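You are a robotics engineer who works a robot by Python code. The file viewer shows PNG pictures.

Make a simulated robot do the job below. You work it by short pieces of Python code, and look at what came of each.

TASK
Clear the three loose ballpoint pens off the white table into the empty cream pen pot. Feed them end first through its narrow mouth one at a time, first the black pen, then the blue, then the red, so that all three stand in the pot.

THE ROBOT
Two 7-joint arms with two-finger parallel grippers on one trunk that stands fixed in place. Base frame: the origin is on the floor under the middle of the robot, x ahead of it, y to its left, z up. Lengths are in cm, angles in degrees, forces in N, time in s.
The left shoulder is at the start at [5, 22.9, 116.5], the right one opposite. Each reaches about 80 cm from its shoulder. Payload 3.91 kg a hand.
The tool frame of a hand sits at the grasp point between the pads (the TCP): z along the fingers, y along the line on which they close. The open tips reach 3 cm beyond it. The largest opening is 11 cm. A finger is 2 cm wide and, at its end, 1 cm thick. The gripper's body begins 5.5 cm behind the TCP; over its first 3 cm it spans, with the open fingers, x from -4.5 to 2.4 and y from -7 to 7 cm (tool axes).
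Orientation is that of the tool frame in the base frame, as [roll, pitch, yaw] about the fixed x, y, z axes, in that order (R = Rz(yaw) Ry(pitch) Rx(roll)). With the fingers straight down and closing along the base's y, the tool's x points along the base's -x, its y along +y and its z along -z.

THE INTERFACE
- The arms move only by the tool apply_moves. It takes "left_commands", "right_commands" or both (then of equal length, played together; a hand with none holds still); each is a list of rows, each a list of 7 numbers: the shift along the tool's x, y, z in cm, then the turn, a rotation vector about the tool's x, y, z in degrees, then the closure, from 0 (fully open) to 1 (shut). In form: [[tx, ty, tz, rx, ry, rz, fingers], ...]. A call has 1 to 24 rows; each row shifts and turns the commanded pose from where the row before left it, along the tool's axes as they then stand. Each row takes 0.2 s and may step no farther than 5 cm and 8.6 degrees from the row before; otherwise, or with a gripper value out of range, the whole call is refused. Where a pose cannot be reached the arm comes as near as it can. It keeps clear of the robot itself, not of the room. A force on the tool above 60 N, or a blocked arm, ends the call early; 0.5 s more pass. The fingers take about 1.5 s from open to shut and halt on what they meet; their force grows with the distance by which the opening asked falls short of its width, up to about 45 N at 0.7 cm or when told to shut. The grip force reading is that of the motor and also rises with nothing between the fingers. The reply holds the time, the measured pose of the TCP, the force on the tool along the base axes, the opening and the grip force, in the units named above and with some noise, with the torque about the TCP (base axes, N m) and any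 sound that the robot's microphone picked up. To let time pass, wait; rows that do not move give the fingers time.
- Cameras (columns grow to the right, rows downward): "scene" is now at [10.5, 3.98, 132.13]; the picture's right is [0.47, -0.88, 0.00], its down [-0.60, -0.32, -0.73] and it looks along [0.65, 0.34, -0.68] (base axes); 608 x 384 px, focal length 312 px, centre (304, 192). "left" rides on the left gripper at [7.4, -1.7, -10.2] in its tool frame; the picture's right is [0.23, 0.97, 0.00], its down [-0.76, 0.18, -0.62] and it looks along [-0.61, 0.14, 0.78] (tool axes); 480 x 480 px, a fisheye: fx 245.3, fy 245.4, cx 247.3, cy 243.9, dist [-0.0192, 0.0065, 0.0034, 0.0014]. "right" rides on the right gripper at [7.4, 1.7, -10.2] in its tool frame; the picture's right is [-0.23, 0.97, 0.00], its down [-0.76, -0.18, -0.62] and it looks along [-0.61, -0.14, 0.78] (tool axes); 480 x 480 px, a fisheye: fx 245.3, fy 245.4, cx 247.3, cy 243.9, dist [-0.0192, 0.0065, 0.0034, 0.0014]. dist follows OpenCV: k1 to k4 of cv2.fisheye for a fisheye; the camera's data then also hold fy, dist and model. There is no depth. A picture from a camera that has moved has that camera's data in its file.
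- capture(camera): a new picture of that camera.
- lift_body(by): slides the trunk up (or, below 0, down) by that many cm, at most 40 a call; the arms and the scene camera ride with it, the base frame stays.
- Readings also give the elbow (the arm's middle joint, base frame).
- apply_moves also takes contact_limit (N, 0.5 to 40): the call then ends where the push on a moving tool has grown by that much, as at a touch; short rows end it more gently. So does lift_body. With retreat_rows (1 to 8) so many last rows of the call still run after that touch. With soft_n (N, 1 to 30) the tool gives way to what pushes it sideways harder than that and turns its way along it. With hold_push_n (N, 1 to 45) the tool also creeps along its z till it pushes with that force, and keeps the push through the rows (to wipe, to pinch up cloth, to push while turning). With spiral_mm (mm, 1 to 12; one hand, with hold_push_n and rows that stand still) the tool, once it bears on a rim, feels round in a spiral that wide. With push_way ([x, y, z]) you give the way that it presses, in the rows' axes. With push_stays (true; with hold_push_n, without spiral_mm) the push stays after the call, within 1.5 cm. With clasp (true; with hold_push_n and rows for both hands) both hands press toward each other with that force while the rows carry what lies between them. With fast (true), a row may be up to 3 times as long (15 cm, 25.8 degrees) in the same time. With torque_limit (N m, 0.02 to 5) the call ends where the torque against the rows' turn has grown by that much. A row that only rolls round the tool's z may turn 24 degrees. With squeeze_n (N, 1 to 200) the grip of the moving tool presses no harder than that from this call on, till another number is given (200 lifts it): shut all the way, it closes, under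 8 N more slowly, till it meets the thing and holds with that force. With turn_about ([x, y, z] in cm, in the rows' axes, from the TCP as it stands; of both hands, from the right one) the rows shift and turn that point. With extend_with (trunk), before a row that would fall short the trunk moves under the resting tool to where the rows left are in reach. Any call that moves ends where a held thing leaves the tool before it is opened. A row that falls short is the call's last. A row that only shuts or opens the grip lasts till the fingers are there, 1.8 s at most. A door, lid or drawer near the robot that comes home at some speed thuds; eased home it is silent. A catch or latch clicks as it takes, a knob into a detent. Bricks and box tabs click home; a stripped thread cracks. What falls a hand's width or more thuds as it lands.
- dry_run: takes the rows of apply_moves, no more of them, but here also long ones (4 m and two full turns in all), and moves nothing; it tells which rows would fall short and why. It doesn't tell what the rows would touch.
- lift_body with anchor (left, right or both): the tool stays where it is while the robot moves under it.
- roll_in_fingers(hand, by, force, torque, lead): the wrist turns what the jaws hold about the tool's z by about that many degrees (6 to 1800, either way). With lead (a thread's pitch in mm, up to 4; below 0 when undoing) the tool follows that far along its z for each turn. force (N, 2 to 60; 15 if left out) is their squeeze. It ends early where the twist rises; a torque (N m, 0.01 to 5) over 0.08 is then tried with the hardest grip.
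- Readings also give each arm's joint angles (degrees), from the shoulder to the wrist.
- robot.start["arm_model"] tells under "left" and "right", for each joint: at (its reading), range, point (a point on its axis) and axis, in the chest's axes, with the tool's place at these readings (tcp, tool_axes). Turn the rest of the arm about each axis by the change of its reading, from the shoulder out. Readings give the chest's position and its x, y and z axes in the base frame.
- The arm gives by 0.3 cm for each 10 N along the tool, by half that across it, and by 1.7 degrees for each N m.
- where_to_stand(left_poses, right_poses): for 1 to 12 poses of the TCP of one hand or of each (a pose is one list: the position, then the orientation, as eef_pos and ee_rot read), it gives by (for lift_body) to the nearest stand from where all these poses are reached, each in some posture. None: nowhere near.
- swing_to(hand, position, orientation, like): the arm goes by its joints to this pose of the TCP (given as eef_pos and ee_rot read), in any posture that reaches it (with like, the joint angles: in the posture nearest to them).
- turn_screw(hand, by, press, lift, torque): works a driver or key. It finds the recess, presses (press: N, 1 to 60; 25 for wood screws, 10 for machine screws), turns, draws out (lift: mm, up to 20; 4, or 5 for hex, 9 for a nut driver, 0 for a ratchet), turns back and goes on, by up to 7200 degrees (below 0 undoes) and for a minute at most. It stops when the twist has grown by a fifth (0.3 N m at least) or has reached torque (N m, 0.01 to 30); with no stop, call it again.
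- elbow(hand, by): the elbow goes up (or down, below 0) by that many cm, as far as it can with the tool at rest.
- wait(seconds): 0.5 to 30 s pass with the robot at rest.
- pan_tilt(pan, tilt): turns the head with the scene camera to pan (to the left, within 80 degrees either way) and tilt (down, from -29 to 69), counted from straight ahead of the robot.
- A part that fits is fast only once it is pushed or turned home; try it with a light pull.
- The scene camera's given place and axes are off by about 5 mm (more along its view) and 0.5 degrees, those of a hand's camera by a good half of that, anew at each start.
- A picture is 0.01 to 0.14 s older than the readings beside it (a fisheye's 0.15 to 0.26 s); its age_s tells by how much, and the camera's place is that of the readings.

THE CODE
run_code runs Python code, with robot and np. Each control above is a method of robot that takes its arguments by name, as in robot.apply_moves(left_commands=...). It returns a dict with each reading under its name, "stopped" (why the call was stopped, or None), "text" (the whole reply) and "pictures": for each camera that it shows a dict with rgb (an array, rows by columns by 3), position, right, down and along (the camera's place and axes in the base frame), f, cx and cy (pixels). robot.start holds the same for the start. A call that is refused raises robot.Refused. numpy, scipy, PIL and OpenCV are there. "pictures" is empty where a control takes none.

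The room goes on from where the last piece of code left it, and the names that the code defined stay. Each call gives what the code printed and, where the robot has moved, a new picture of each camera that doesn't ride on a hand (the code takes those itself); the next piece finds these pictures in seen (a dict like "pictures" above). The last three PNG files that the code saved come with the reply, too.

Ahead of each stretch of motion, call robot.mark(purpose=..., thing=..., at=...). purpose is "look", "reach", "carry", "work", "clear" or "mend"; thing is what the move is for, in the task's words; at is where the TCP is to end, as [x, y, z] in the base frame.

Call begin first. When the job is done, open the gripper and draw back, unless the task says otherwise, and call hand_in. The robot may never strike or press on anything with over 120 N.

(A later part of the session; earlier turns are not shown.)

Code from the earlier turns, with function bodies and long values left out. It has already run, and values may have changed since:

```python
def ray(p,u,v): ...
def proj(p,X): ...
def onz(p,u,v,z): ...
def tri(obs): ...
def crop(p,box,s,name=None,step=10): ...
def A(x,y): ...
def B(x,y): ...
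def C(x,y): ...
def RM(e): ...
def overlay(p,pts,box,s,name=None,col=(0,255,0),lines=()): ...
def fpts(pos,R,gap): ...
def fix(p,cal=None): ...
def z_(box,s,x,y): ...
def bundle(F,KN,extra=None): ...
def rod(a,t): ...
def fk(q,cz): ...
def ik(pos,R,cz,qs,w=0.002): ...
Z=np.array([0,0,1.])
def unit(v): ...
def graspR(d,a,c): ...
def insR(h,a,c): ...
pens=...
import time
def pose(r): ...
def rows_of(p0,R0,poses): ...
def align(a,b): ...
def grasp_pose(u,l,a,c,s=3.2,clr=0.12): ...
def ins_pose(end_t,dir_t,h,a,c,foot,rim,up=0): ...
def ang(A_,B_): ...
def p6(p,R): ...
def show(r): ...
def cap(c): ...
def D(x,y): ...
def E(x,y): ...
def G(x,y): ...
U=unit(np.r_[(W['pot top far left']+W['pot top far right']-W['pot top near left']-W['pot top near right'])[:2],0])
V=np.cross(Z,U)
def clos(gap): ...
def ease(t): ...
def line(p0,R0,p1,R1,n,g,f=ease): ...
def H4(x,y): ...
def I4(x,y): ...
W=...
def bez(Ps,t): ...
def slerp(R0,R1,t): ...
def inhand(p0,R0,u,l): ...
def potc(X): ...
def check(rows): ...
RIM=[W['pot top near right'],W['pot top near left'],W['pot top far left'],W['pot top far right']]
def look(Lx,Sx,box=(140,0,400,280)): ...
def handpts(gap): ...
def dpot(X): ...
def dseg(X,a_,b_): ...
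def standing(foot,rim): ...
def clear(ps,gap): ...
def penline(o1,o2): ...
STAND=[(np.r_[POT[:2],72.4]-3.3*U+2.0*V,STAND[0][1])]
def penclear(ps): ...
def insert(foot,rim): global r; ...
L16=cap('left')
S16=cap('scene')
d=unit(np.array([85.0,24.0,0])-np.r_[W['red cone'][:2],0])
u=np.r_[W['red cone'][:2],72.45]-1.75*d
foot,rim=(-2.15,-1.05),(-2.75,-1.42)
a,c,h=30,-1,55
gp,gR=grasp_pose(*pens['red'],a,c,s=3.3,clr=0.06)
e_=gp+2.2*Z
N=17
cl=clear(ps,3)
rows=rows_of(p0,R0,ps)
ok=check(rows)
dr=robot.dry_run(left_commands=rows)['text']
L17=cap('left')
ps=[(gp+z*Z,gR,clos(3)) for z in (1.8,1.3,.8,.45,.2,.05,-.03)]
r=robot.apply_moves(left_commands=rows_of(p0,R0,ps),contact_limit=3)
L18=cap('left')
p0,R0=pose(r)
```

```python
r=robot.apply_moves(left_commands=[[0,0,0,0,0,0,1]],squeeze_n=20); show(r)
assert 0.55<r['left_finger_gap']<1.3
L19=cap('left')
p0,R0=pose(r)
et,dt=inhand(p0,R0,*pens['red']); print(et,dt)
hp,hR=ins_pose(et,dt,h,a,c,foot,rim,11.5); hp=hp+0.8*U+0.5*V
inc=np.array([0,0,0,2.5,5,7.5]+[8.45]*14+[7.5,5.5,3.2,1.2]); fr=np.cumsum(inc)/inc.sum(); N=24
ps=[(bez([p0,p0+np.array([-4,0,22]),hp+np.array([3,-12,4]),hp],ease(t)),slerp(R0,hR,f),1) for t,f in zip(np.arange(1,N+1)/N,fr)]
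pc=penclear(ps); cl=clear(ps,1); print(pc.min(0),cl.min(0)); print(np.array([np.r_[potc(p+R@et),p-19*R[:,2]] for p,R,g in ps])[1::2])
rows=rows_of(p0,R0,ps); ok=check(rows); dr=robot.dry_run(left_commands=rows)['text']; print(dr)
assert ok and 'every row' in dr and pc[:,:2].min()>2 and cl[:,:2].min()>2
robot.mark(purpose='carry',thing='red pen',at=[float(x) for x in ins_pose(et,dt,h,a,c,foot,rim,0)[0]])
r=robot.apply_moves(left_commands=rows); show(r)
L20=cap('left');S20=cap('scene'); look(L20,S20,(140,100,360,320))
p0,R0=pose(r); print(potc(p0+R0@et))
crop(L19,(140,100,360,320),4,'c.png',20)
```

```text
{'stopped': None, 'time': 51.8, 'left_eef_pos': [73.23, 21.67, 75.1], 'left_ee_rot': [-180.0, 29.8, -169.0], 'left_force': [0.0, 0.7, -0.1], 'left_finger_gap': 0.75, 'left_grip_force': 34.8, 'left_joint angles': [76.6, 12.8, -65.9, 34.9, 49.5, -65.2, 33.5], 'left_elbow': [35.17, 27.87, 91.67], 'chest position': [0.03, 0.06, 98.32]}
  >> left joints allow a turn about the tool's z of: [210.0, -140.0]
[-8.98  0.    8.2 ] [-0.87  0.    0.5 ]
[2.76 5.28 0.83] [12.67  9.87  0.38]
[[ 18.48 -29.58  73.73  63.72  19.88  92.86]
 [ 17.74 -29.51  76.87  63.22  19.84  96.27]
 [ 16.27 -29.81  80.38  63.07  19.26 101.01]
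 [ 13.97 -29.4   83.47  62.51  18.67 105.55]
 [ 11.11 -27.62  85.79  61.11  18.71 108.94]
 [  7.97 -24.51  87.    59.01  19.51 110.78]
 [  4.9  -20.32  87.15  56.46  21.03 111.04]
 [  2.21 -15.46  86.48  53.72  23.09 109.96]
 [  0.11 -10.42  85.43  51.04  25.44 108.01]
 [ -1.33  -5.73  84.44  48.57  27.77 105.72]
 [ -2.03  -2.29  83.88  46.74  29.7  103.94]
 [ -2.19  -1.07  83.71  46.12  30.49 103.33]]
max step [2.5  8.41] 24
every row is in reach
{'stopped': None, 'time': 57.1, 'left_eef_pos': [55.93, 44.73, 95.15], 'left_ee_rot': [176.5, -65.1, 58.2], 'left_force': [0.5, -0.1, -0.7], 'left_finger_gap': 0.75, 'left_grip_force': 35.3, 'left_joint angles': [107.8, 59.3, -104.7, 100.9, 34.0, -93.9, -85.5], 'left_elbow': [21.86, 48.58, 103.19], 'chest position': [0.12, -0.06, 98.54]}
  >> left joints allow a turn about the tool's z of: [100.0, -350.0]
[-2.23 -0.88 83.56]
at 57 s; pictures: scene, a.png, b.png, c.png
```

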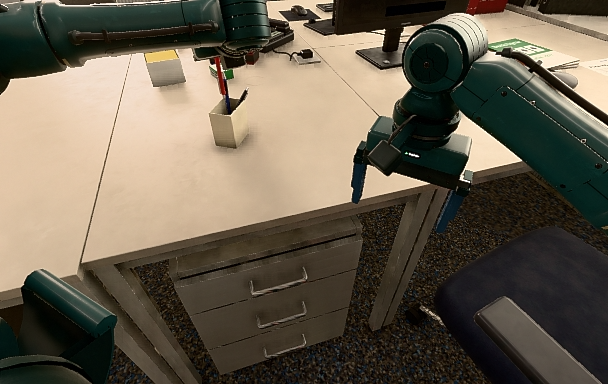

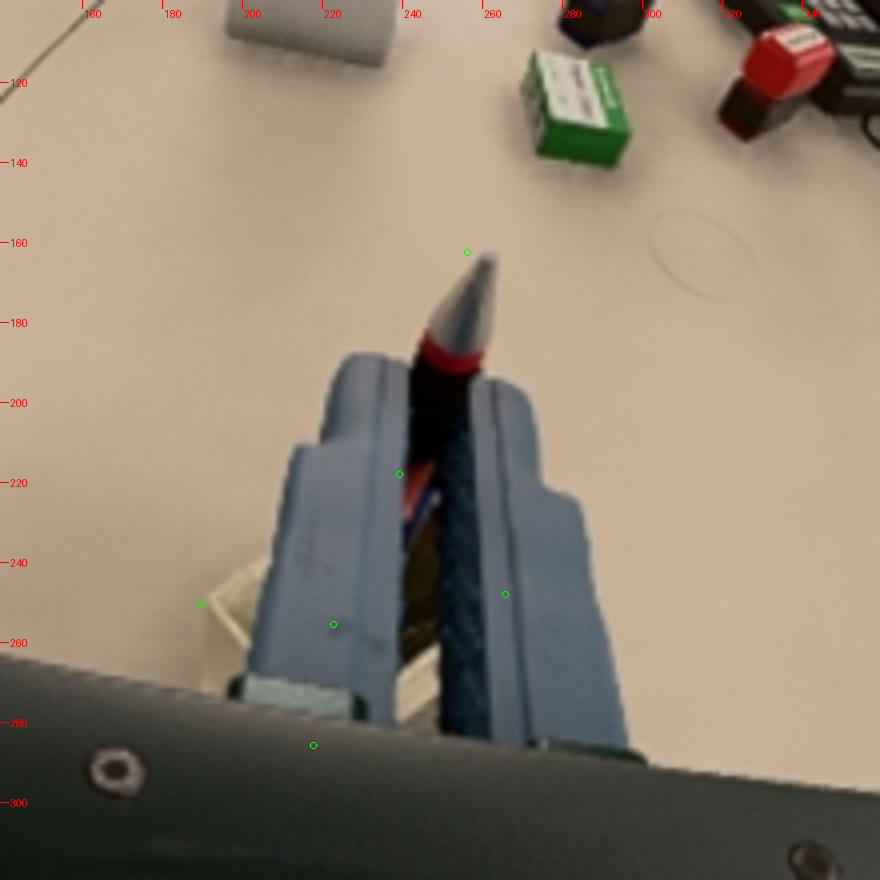

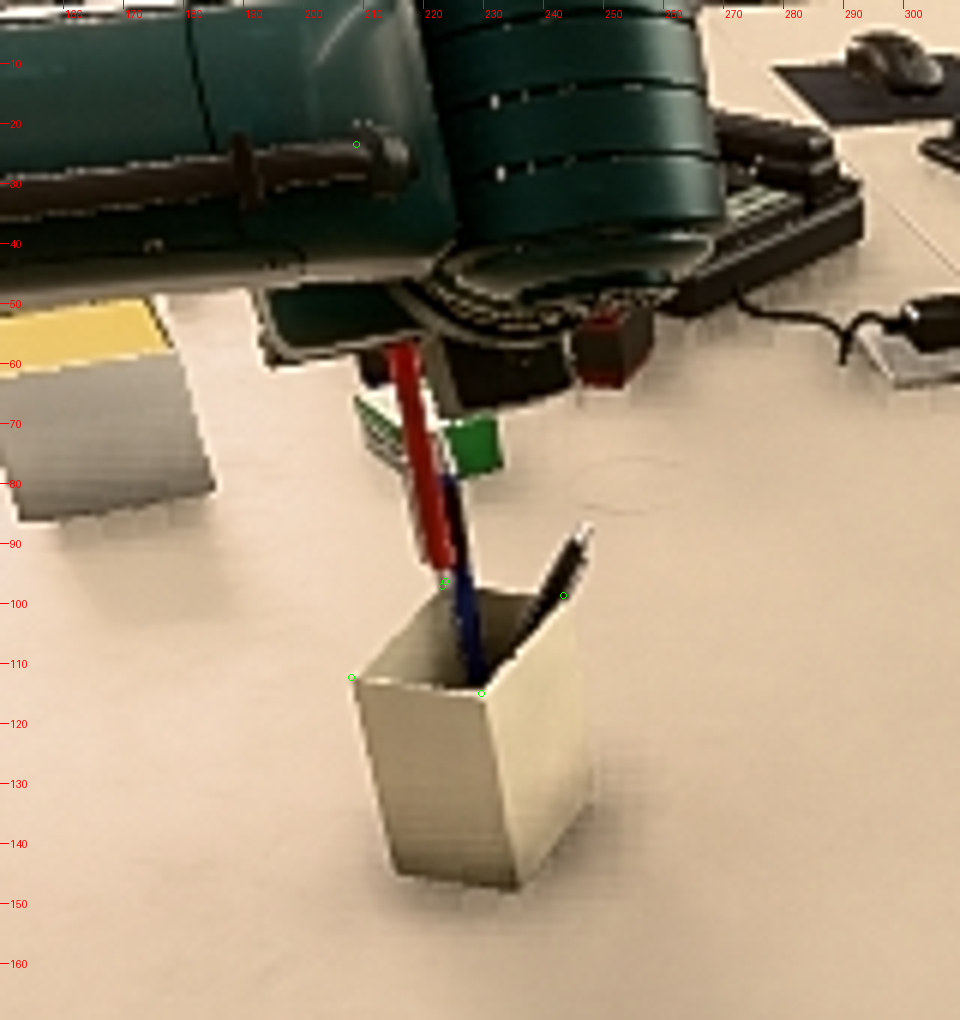

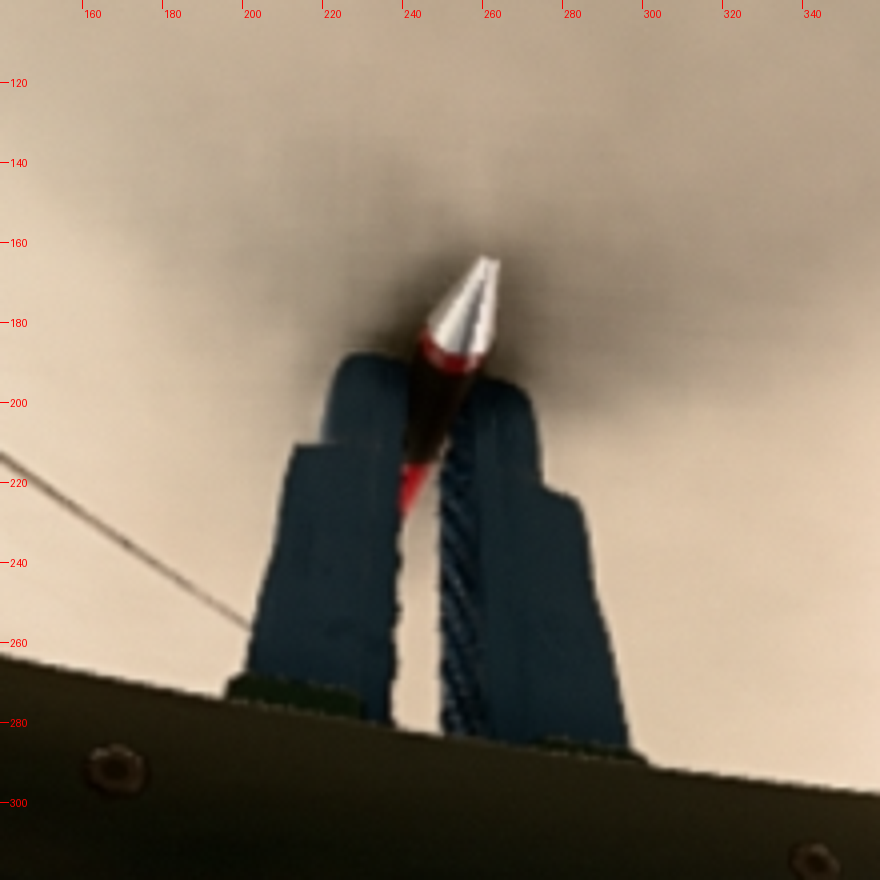

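```python
foot,rim=(-2.15,-1.05),(-2.7,-1.38)
insert(foot,rim)
L21=cap('left');S21=cap('scene'); look(L21,S21,(140,80,360,300))
```

```text
[0.83 4.58 9.32] [-0.5   1.08 -0.1 ]
{'stopped': None, 'time': 59.3, 'left_eef_pos': [55.97, 44.26, 85.18], 'left_ee_rot': [178.6, -64.5, 56.3], 'left_force': [0.2, 0.0, -0.5], 'left_finger_gap': 0.75, 'left_grip_force': 34.9, 'left_joint angles': [98.7, 57.7, -110.4, 100.3, 28.6, -89.6, -74.3], 'left_elbow': [22.99, 47.99, 100.55], 'chest position': [0.07, -0.01, 98.22]}
  >> left joints allow a turn about the tool's z of: [110.0, -340.0]
end [-2.51 -1.3  73.55]
{'stopped': "stopped in row 9 (left hand): the force on the tool changed by as much as was asked; the commanded pose now lies on the row's line, as far along as the tool got", 'time': 61.6, 'left_eef_pos': [56.28, 44.46, 83.95], 'left_ee_rot': [178.6, -64.6, 56.3], 'left_force': [-0.3, -0.2, 1.6], 'left_finger_gap': 0.75, 'left_grip_force': 34.7, 'left_joint angles': [97.1, 57.4, -110.7, 99.3, 27.5, -88.7, -73.2], 'left_elbow': [23.38, 48.0, 99.79], 'chest position': [0.06, -0.01, 98.22]}
  >> left joints allow a turn about the tool's z of: [110.0, -340.0]
  >> stopped in row 9 (left hand): the force on the tool changed by as much as was asked; the commanded pose now lies on the row's line, as far along as the tool got
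end [-2.15 -1.16 72.32] at rim [-2.67 -1.52 80.5 ]
at 62 s; pictures: scene, a.png, b.png
```

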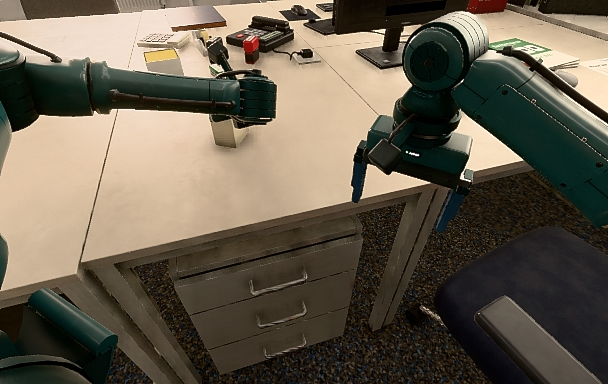

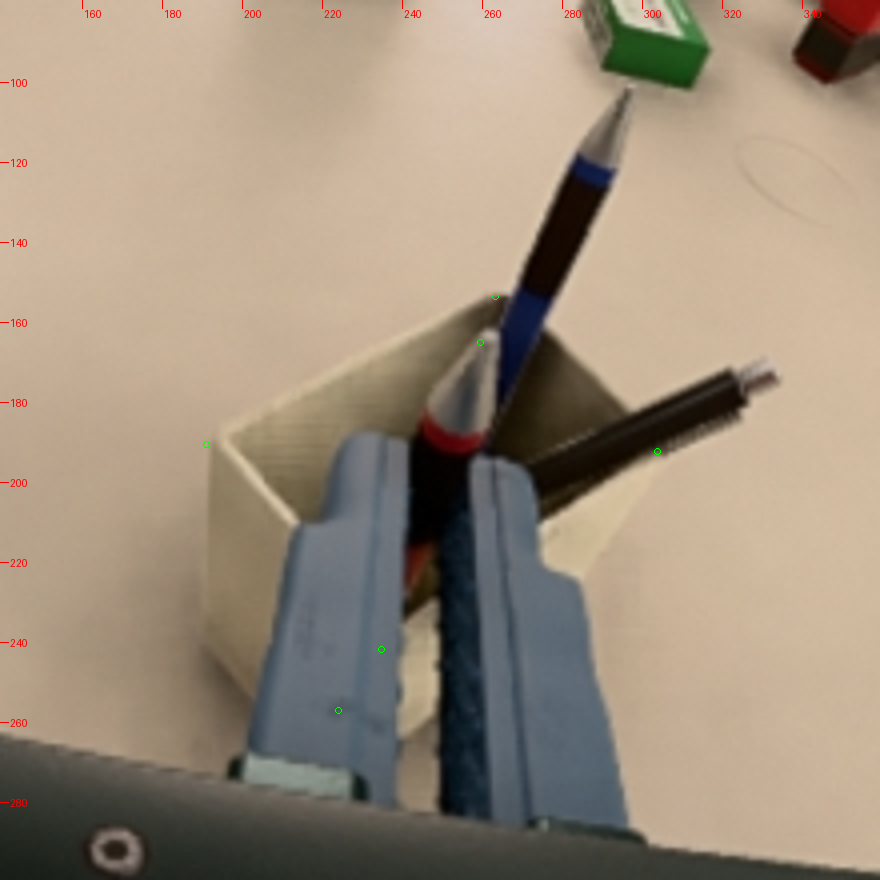

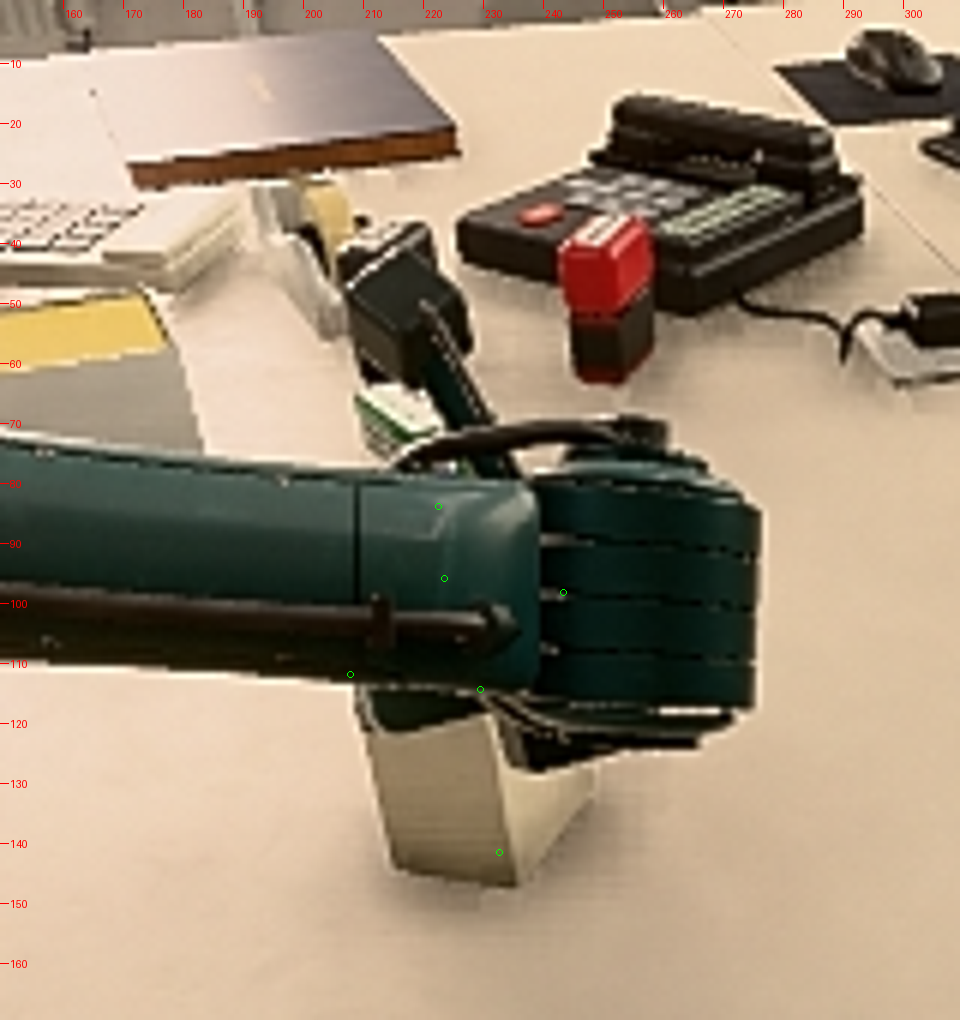

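```python
p0,R0=pose(r)
STAND.append(standing((-2.15,-1.16),(-3.1,-1.9)))
e_=p0-6*R0[:,2]+np.array([-3,0,13.]); N=11
ps=[(p0,R0,clos(3))]+[(bez([p0,p0-6*R0[:,2]+2*Z,e_],ease(t)),R0,clos(3) if t<.4 else 0) for t in np.arange(1,N+1)/N]; ps.append(ps[-1])
print(clear(ps[:6],3).min(0),clear(ps[5:],11).min(0))
rows=rows_of(p0,R0,ps); ok=check(rows); dr=robot.dry_run(left_commands=rows)['text']; print(dr)
assert ok and 'every row' in dr
robot.mark(purpose='clear',thing='red pen',at=[float(x) for x in e_])
r=robot.apply_moves(left_commands=rows); show(r)
time.sleep(2)
L22=cap('left');S22=cap('scene')
crop(L22,(100,100,400,340),4,'a.png',20)
overlay(fix(S22),RIM,(190,55,270,160),10,'b.png')
```

```text
[1.35 0.98 9.78] [ 8.69  5.47 14.89]
max step [2.45 0.  ] 13
every row is in reach
{'stopped': None, 'time': 64.9, 'left_eef_pos': [50.19, 40.22, 99.59], 'left_ee_rot': [178.0, -64.3, 56.4], 'left_force': [0.6, -0.3, 0.2], 'left_finger_gap': 11.01, 'left_grip_force': 0.0, 'left_joint angles': [114.5, 60.7, -101.3, 114.1, 40.4, -107.4, -85.6], 'left_elbow': [20.75, 48.91, 104.69], 'chest position': [0.07, -0.01, 98.22]}
  >> left joints allow a turn about the tool's z of: [100.0, -270.0]
at 65 s; pictures: scene, a.png, b.png
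```

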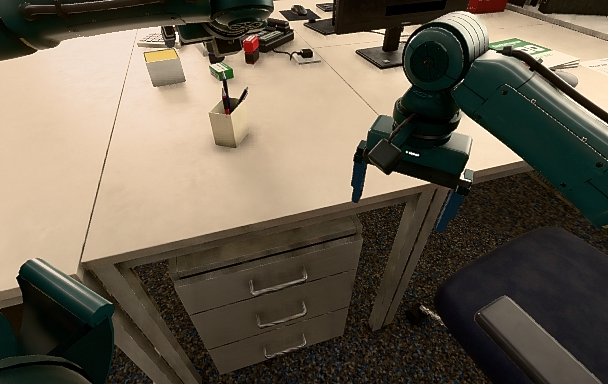

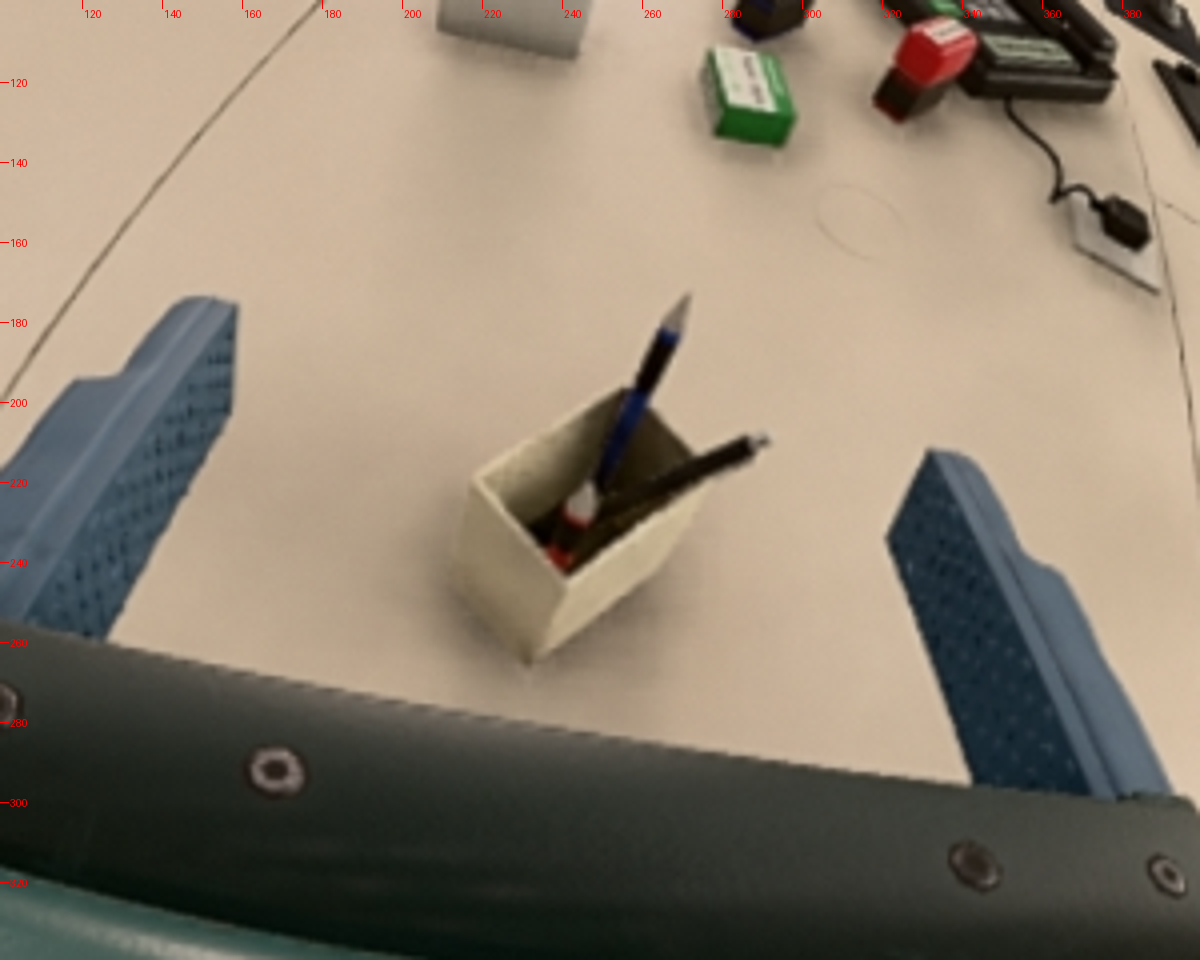

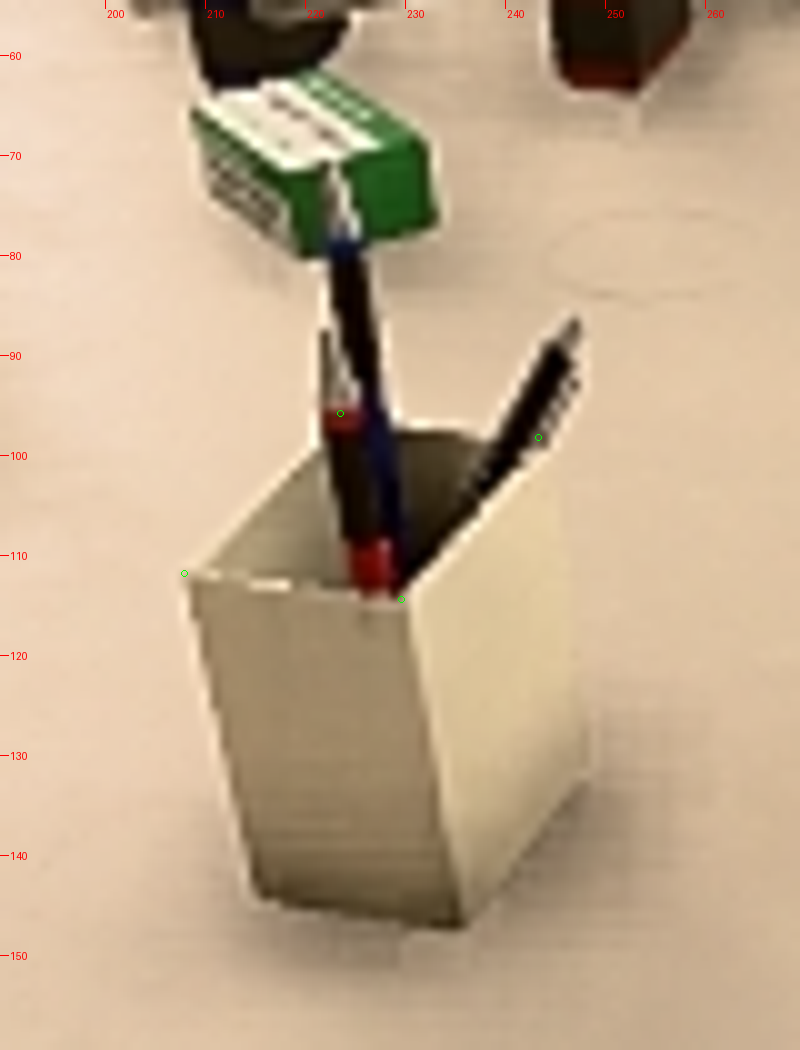

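```python
for n,l_,s_ in [('black',(768,438),(578,317)),('blue',(690,292),(328,160)),('red',(588,484),(324,328))]:
    X,e=tri([(fix(L22),*z_((100,100),4,*l_)),(fix(S22),*z_((190,55),10,*s_))]); print(n,potc(X),e)
print('pot corner',onz(fix(S22),*z_((190,55),10,464,930),71.95),W['pot bot near right'])
```

```text
black [ 5.61 -3.01 82.69] [0.02, 0.02]
blue [ 5.04  2.26 85.97] [0.09, 0.09]
red [-3.37 -1.68 86.18] [0.0, 0.0]
pot corner [57.19 45.52 71.95] [57.11 45.6  72.03]
at 65 s; pictures: none, as the robot has not moved
```

Request:
hand_in()

```text
Handed in.
```

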